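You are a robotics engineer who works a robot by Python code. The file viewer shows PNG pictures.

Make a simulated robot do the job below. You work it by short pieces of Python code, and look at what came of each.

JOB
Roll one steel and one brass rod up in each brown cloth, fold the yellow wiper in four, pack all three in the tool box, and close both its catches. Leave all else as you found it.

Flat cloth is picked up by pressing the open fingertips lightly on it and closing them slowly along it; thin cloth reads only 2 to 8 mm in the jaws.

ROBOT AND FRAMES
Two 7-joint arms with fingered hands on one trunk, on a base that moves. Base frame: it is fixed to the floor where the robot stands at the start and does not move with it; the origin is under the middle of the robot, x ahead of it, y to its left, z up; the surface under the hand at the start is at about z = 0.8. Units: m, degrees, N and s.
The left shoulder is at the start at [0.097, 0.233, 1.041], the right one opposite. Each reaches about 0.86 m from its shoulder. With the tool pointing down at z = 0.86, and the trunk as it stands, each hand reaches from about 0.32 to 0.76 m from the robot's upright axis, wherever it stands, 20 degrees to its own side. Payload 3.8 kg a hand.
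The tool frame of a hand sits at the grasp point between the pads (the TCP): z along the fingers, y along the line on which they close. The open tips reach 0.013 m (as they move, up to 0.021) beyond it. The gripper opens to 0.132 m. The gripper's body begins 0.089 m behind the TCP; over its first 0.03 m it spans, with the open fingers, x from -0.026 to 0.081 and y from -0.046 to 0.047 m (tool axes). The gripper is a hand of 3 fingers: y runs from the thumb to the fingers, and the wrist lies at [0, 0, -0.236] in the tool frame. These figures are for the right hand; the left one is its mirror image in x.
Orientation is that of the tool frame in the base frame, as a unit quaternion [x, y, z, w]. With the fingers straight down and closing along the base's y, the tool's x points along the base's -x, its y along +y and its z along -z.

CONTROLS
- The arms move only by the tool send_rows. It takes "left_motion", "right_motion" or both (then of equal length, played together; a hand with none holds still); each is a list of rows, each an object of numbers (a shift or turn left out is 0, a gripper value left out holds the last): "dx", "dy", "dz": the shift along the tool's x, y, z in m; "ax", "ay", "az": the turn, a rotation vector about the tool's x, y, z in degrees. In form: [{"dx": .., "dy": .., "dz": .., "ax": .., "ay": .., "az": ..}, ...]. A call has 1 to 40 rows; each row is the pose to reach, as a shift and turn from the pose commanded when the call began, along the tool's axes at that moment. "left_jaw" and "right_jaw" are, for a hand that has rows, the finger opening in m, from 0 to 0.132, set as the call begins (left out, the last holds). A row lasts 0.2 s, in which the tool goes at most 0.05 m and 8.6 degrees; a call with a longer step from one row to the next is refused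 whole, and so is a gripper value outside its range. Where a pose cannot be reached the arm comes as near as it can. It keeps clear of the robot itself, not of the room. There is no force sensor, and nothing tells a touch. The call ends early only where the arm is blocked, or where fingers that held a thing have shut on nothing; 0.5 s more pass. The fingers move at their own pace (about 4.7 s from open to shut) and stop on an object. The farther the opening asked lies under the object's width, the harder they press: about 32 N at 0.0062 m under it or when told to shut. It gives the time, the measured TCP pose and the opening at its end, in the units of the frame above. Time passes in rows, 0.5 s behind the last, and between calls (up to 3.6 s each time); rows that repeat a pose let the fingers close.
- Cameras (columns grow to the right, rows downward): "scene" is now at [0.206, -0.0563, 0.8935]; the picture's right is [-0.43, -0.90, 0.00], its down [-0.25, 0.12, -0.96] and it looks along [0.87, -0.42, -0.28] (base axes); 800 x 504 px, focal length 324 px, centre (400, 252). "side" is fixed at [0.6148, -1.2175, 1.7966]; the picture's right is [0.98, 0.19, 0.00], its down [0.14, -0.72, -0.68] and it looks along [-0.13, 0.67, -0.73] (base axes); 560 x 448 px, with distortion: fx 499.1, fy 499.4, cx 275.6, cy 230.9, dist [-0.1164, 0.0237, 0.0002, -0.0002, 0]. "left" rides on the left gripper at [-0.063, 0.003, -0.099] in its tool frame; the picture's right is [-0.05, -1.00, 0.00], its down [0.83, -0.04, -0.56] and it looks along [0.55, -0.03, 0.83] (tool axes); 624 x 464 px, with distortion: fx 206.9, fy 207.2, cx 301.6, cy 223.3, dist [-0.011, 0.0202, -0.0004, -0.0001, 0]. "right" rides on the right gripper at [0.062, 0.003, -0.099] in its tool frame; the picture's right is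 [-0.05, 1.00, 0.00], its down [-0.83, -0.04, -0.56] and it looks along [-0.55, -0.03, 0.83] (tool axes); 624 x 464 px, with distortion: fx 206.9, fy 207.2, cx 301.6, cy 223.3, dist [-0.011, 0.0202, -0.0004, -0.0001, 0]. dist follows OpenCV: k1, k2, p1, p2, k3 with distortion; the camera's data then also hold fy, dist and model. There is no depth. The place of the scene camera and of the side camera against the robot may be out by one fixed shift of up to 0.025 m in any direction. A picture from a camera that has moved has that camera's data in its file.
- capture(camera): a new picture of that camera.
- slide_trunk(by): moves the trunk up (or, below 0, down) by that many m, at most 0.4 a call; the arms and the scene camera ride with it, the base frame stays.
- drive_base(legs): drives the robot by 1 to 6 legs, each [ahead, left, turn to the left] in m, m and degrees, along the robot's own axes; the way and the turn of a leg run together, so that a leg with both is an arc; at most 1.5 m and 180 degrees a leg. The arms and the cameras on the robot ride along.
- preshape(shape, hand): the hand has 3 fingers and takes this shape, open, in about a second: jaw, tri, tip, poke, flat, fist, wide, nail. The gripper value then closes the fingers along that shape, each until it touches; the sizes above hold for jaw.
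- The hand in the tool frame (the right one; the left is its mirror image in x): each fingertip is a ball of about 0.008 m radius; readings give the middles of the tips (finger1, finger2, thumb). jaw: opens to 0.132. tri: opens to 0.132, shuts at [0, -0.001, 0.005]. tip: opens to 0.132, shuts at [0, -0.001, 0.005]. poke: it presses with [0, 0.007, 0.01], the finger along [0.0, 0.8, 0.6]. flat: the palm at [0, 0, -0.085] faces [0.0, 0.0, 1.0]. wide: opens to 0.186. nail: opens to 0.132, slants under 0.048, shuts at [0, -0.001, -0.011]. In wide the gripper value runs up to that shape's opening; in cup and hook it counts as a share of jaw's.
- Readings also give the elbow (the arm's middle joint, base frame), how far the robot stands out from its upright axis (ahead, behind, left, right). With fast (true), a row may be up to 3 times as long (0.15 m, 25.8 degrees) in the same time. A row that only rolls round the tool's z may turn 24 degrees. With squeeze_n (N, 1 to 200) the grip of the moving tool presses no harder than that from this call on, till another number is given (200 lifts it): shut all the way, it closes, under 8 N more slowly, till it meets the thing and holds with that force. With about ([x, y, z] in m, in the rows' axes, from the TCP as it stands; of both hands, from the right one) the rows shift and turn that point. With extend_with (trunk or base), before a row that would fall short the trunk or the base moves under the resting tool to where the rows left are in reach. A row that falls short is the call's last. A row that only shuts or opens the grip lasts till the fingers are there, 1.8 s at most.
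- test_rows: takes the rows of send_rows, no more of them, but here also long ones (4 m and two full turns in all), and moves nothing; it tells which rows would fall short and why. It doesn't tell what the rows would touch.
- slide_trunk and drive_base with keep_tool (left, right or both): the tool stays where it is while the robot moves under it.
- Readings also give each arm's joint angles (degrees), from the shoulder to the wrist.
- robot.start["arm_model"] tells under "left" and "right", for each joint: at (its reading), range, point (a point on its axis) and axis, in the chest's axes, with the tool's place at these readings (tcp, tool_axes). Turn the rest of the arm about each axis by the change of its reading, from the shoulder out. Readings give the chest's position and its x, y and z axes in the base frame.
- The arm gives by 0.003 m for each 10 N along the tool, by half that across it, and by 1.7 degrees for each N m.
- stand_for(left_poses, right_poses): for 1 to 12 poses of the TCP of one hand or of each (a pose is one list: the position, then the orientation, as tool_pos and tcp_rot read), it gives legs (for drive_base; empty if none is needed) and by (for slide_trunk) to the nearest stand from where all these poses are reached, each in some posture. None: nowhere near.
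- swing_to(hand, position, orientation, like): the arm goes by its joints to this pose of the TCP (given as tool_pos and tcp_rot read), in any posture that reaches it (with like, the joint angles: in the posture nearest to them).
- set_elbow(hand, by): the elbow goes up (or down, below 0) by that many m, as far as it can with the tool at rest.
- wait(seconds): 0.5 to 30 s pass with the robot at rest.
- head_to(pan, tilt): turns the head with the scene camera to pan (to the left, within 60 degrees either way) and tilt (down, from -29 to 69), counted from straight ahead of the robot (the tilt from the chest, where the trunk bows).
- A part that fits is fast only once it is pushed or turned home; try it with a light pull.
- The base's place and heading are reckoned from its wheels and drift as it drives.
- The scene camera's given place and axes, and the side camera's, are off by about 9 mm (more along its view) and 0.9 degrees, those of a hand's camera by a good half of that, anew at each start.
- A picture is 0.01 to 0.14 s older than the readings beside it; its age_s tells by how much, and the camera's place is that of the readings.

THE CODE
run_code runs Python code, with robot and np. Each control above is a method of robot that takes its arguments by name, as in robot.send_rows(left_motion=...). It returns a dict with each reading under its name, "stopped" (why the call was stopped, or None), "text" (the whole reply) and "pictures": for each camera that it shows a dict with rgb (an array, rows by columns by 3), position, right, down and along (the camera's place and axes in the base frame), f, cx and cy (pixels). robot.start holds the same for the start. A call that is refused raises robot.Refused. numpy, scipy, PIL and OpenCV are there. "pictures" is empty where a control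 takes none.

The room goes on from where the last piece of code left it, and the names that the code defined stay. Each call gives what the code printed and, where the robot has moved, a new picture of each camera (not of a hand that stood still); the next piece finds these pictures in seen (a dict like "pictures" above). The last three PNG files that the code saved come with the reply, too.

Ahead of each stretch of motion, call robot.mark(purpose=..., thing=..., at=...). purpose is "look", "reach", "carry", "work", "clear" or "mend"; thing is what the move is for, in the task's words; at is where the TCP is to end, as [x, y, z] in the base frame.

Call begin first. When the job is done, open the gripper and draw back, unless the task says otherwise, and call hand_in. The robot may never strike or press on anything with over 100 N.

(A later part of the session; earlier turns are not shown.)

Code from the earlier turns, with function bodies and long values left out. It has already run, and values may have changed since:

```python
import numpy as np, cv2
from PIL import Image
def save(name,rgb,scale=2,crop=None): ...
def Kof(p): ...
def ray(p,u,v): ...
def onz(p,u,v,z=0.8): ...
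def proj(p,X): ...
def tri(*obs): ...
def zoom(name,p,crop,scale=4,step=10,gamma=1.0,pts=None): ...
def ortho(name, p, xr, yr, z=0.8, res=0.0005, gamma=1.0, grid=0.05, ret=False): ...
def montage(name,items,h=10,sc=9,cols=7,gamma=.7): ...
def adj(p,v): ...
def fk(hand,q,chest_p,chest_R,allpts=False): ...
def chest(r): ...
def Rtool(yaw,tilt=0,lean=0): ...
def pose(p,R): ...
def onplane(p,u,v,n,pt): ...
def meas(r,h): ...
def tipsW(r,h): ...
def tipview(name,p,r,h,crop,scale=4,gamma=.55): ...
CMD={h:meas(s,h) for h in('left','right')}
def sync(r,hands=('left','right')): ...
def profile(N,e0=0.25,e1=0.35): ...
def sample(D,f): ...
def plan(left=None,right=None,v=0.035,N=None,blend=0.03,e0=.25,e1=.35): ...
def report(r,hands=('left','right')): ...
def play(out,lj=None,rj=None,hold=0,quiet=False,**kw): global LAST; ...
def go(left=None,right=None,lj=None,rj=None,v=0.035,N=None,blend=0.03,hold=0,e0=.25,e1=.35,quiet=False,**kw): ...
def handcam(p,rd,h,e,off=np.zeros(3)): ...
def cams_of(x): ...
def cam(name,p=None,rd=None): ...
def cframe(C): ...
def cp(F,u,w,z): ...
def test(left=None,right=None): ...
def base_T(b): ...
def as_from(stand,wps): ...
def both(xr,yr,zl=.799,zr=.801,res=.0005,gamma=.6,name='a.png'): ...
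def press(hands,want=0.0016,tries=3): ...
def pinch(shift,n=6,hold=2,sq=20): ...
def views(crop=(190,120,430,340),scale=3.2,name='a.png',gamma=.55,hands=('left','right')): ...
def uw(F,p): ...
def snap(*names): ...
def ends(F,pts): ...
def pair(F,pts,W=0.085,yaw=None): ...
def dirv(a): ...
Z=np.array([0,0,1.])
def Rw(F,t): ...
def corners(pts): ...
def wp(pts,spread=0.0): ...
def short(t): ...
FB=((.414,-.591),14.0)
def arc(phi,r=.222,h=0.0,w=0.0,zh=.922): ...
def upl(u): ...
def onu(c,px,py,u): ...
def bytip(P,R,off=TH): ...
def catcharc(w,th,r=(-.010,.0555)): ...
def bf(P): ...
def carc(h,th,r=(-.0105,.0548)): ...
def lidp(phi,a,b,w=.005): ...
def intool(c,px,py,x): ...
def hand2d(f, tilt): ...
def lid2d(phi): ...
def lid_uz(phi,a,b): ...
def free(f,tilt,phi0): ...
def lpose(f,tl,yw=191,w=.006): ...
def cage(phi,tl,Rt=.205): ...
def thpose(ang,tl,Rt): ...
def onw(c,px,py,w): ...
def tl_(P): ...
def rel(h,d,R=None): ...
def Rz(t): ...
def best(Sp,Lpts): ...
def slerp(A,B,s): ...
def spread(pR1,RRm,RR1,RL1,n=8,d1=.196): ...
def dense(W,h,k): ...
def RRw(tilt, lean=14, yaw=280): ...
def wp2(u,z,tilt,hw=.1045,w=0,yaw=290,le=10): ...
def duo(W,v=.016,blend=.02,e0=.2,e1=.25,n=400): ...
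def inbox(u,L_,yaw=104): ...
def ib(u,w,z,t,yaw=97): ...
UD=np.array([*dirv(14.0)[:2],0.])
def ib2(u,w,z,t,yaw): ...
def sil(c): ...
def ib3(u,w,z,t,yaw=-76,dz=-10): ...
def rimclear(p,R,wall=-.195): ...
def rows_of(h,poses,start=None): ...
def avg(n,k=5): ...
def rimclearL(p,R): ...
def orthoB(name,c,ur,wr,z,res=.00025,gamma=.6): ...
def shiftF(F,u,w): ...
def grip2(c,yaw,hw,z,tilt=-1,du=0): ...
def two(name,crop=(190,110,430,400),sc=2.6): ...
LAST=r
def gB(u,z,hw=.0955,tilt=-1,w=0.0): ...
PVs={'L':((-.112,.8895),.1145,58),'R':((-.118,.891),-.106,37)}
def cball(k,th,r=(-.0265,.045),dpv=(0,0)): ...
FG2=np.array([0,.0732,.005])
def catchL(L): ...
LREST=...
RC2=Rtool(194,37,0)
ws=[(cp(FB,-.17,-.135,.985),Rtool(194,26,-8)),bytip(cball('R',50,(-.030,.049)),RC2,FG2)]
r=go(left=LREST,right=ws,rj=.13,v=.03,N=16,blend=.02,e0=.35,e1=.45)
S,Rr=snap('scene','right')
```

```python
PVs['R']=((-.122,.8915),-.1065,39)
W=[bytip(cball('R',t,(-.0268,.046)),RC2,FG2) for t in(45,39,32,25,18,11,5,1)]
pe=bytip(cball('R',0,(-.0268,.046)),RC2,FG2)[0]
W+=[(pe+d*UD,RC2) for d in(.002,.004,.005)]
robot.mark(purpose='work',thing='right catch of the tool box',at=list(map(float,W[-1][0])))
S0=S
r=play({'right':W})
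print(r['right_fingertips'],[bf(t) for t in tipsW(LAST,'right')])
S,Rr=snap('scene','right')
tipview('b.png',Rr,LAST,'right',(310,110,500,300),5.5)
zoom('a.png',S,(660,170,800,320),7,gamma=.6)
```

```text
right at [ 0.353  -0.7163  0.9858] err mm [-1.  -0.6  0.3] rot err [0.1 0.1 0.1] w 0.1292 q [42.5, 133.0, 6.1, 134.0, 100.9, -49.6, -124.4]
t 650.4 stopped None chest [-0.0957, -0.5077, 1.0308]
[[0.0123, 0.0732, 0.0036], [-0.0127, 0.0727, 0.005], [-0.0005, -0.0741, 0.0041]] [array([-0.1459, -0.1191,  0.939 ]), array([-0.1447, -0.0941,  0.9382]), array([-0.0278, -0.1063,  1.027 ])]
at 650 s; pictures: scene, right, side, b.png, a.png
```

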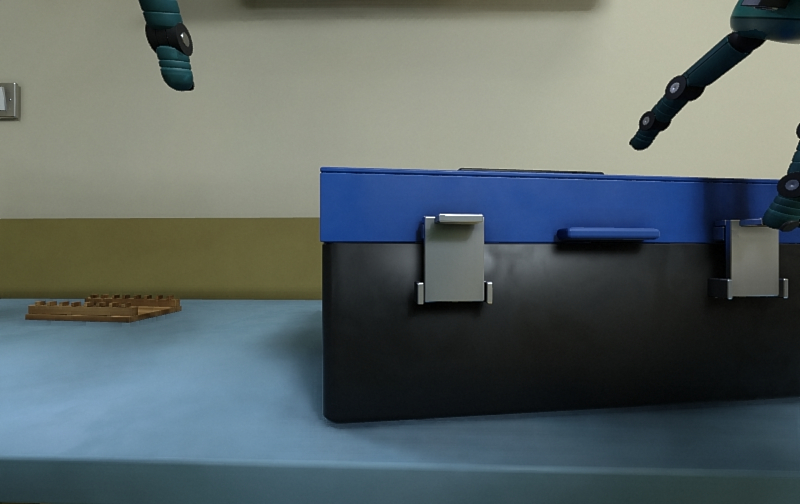

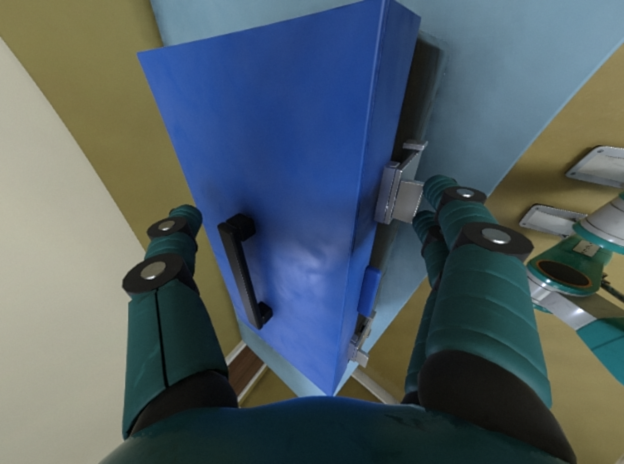

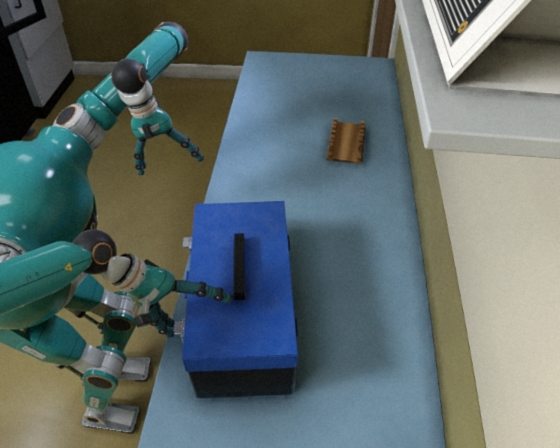

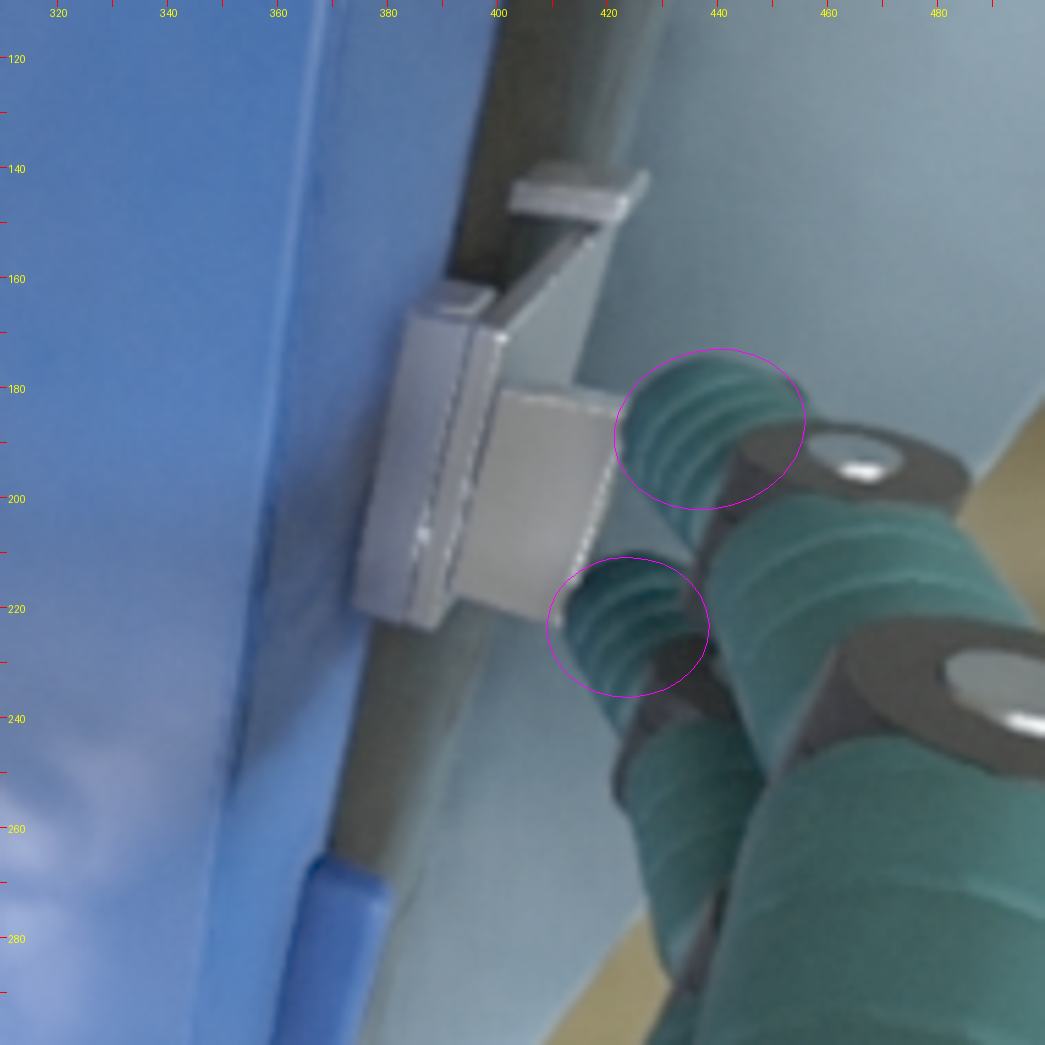

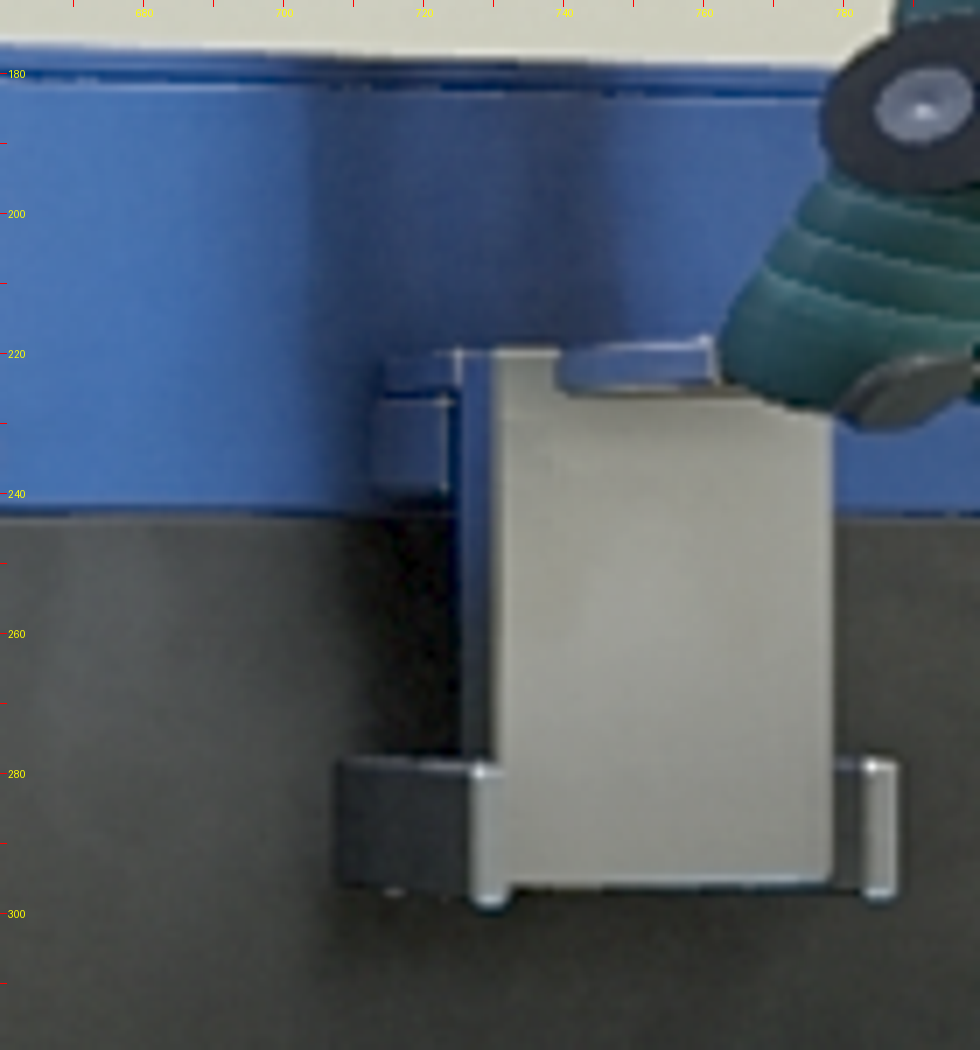

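```python
ws=[(CMD['right'][0]-.022*UD+.015*Z,Rtool(194,32,-3)),(cp(FB,-.17,-.19,1.04),Rtool(194,16,-14)),(cp(FB,-.21,-.26,1.03),Rtool(194,6,-20))]
t=test(right=ws);print(short(t))
if 'every row' in t:
    robot.mark(purpose='clear',thing='tool box',at=list(map(float,ws[-1][0])))
    r=go(right=ws,v=.028,blend=.02,e0=.35)
    print([bf(t) for t in tipsW(LAST,'right')],[bf(t) for t in tipsW(LAST,'left')])
    S=avg('scene',3);zoom('a.png',S,(380,160,800,330),3.3,gamma=.6)
    SD=snap('side')[0];st=robot.start['pictures']['side']
    M=Image.new('RGB',(1120,448));M.paste(Image.fromarray(np.asarray(st['rgb']).astype(np.uint8)),(0,0));M.paste(Image.fromarray(np.asarray(SD['rgb']).astype(np.uint8)),(560,0));M.resize((1680,672)).save('b.png')
```

```text
every row is in reach
right at [ 0.2731 -0.8945  1.0302] err mm [-0.  -0.4  0.2] rot err [ 0.1 -0.1  0. ] w 0.1298 q [104.2, 124.1, -54.0, 101.4, 134.6, -99.8, -172.8]
t 653.3 stopped None chest [-0.0955, -0.5076, 1.0303]
[array([-0.282 , -0.2699,  1.0135]), array([-0.2829, -0.2467,  1.0209]), array([-0.1361, -0.2585,  1.0345])] [array([-0.2291,  0.3164,  0.9992]), array([-0.2315,  0.2929,  0.9988]), array([-0.0871,  0.2952,  1.0314])]
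at 653 s; pictures: scene, right, side, a.png, b.png
```

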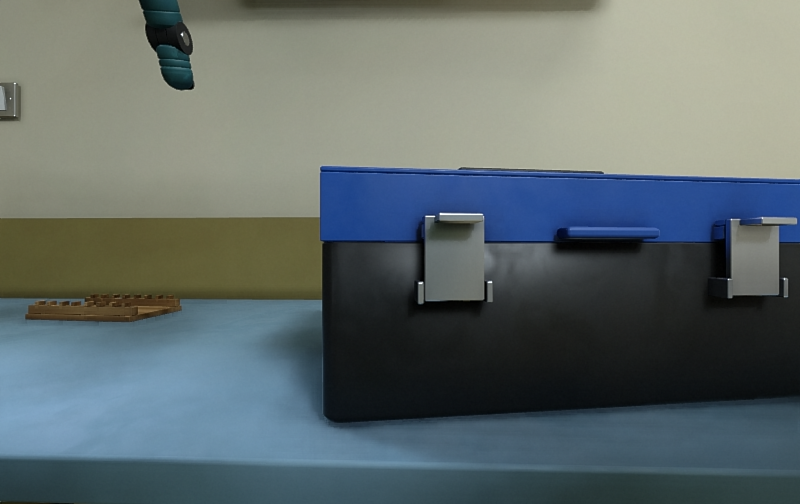

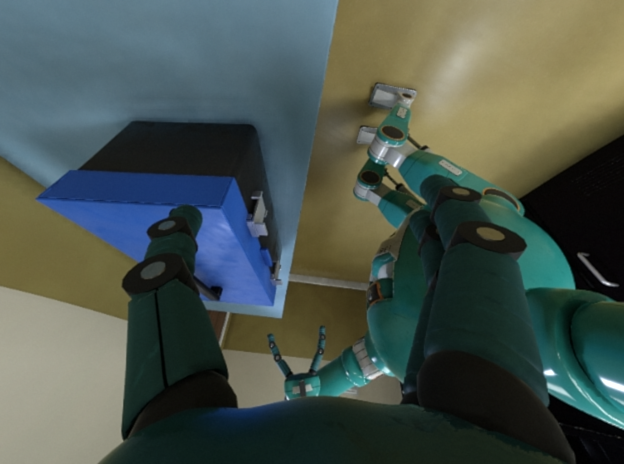

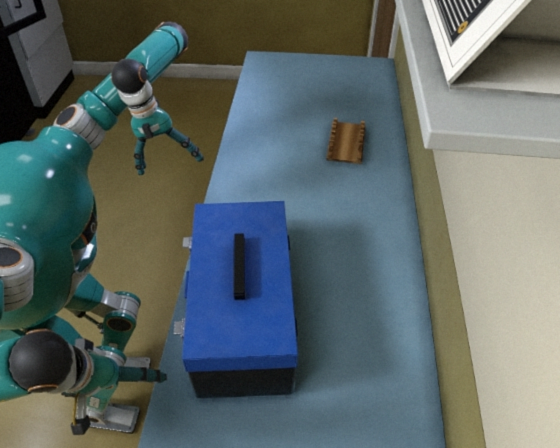

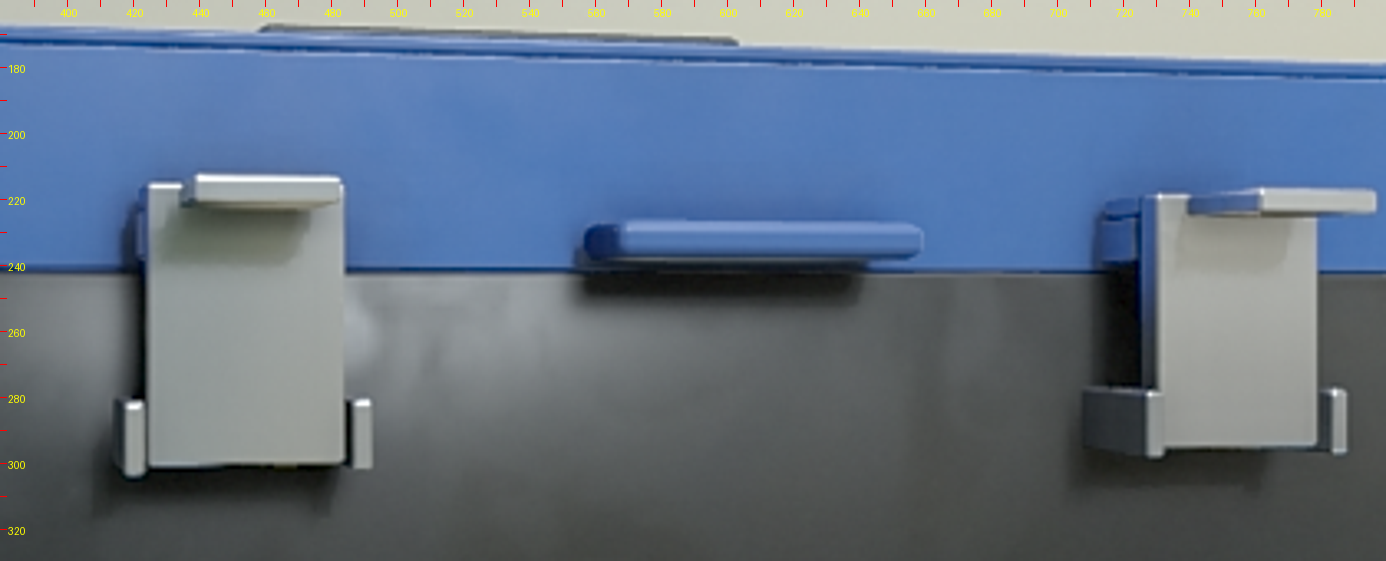

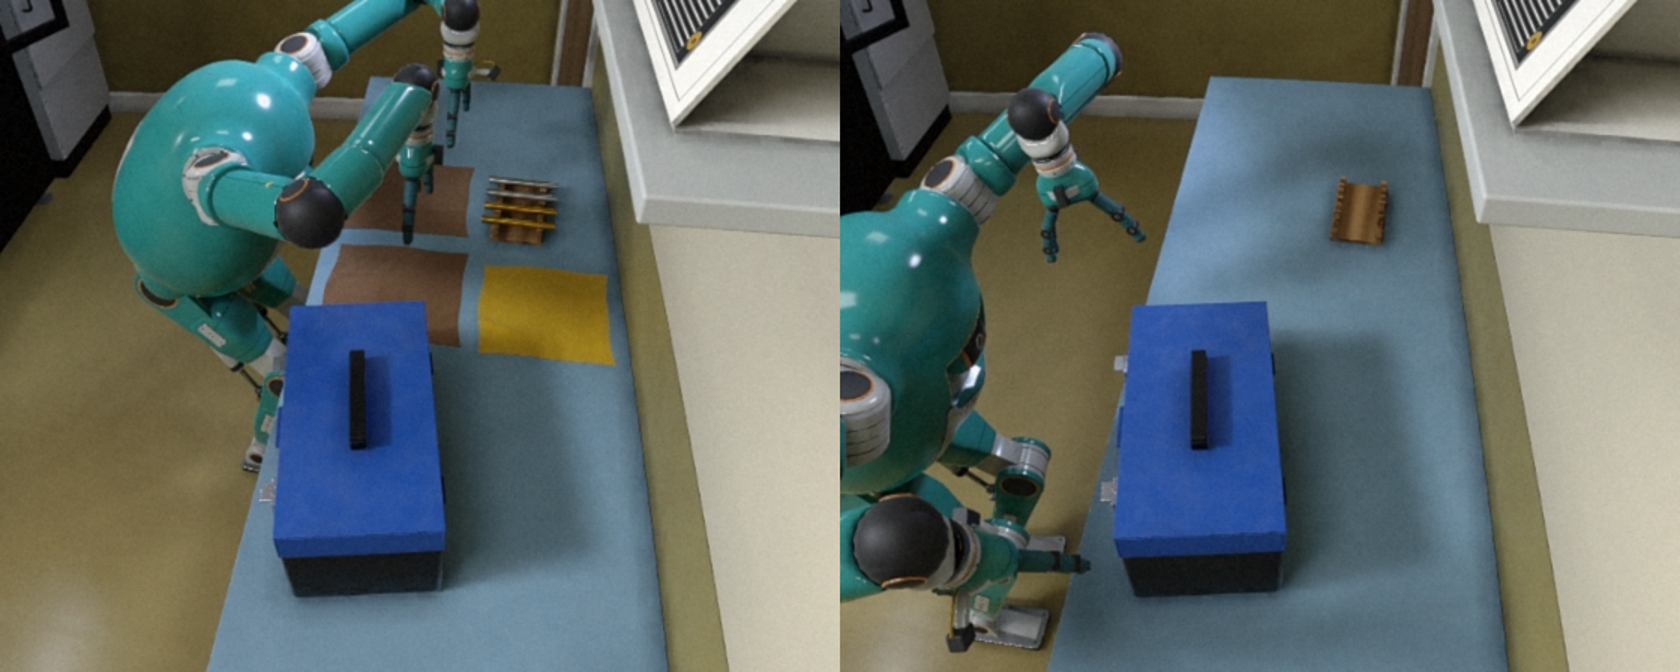

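Request:
hand_in()

```text
Handed in.
```

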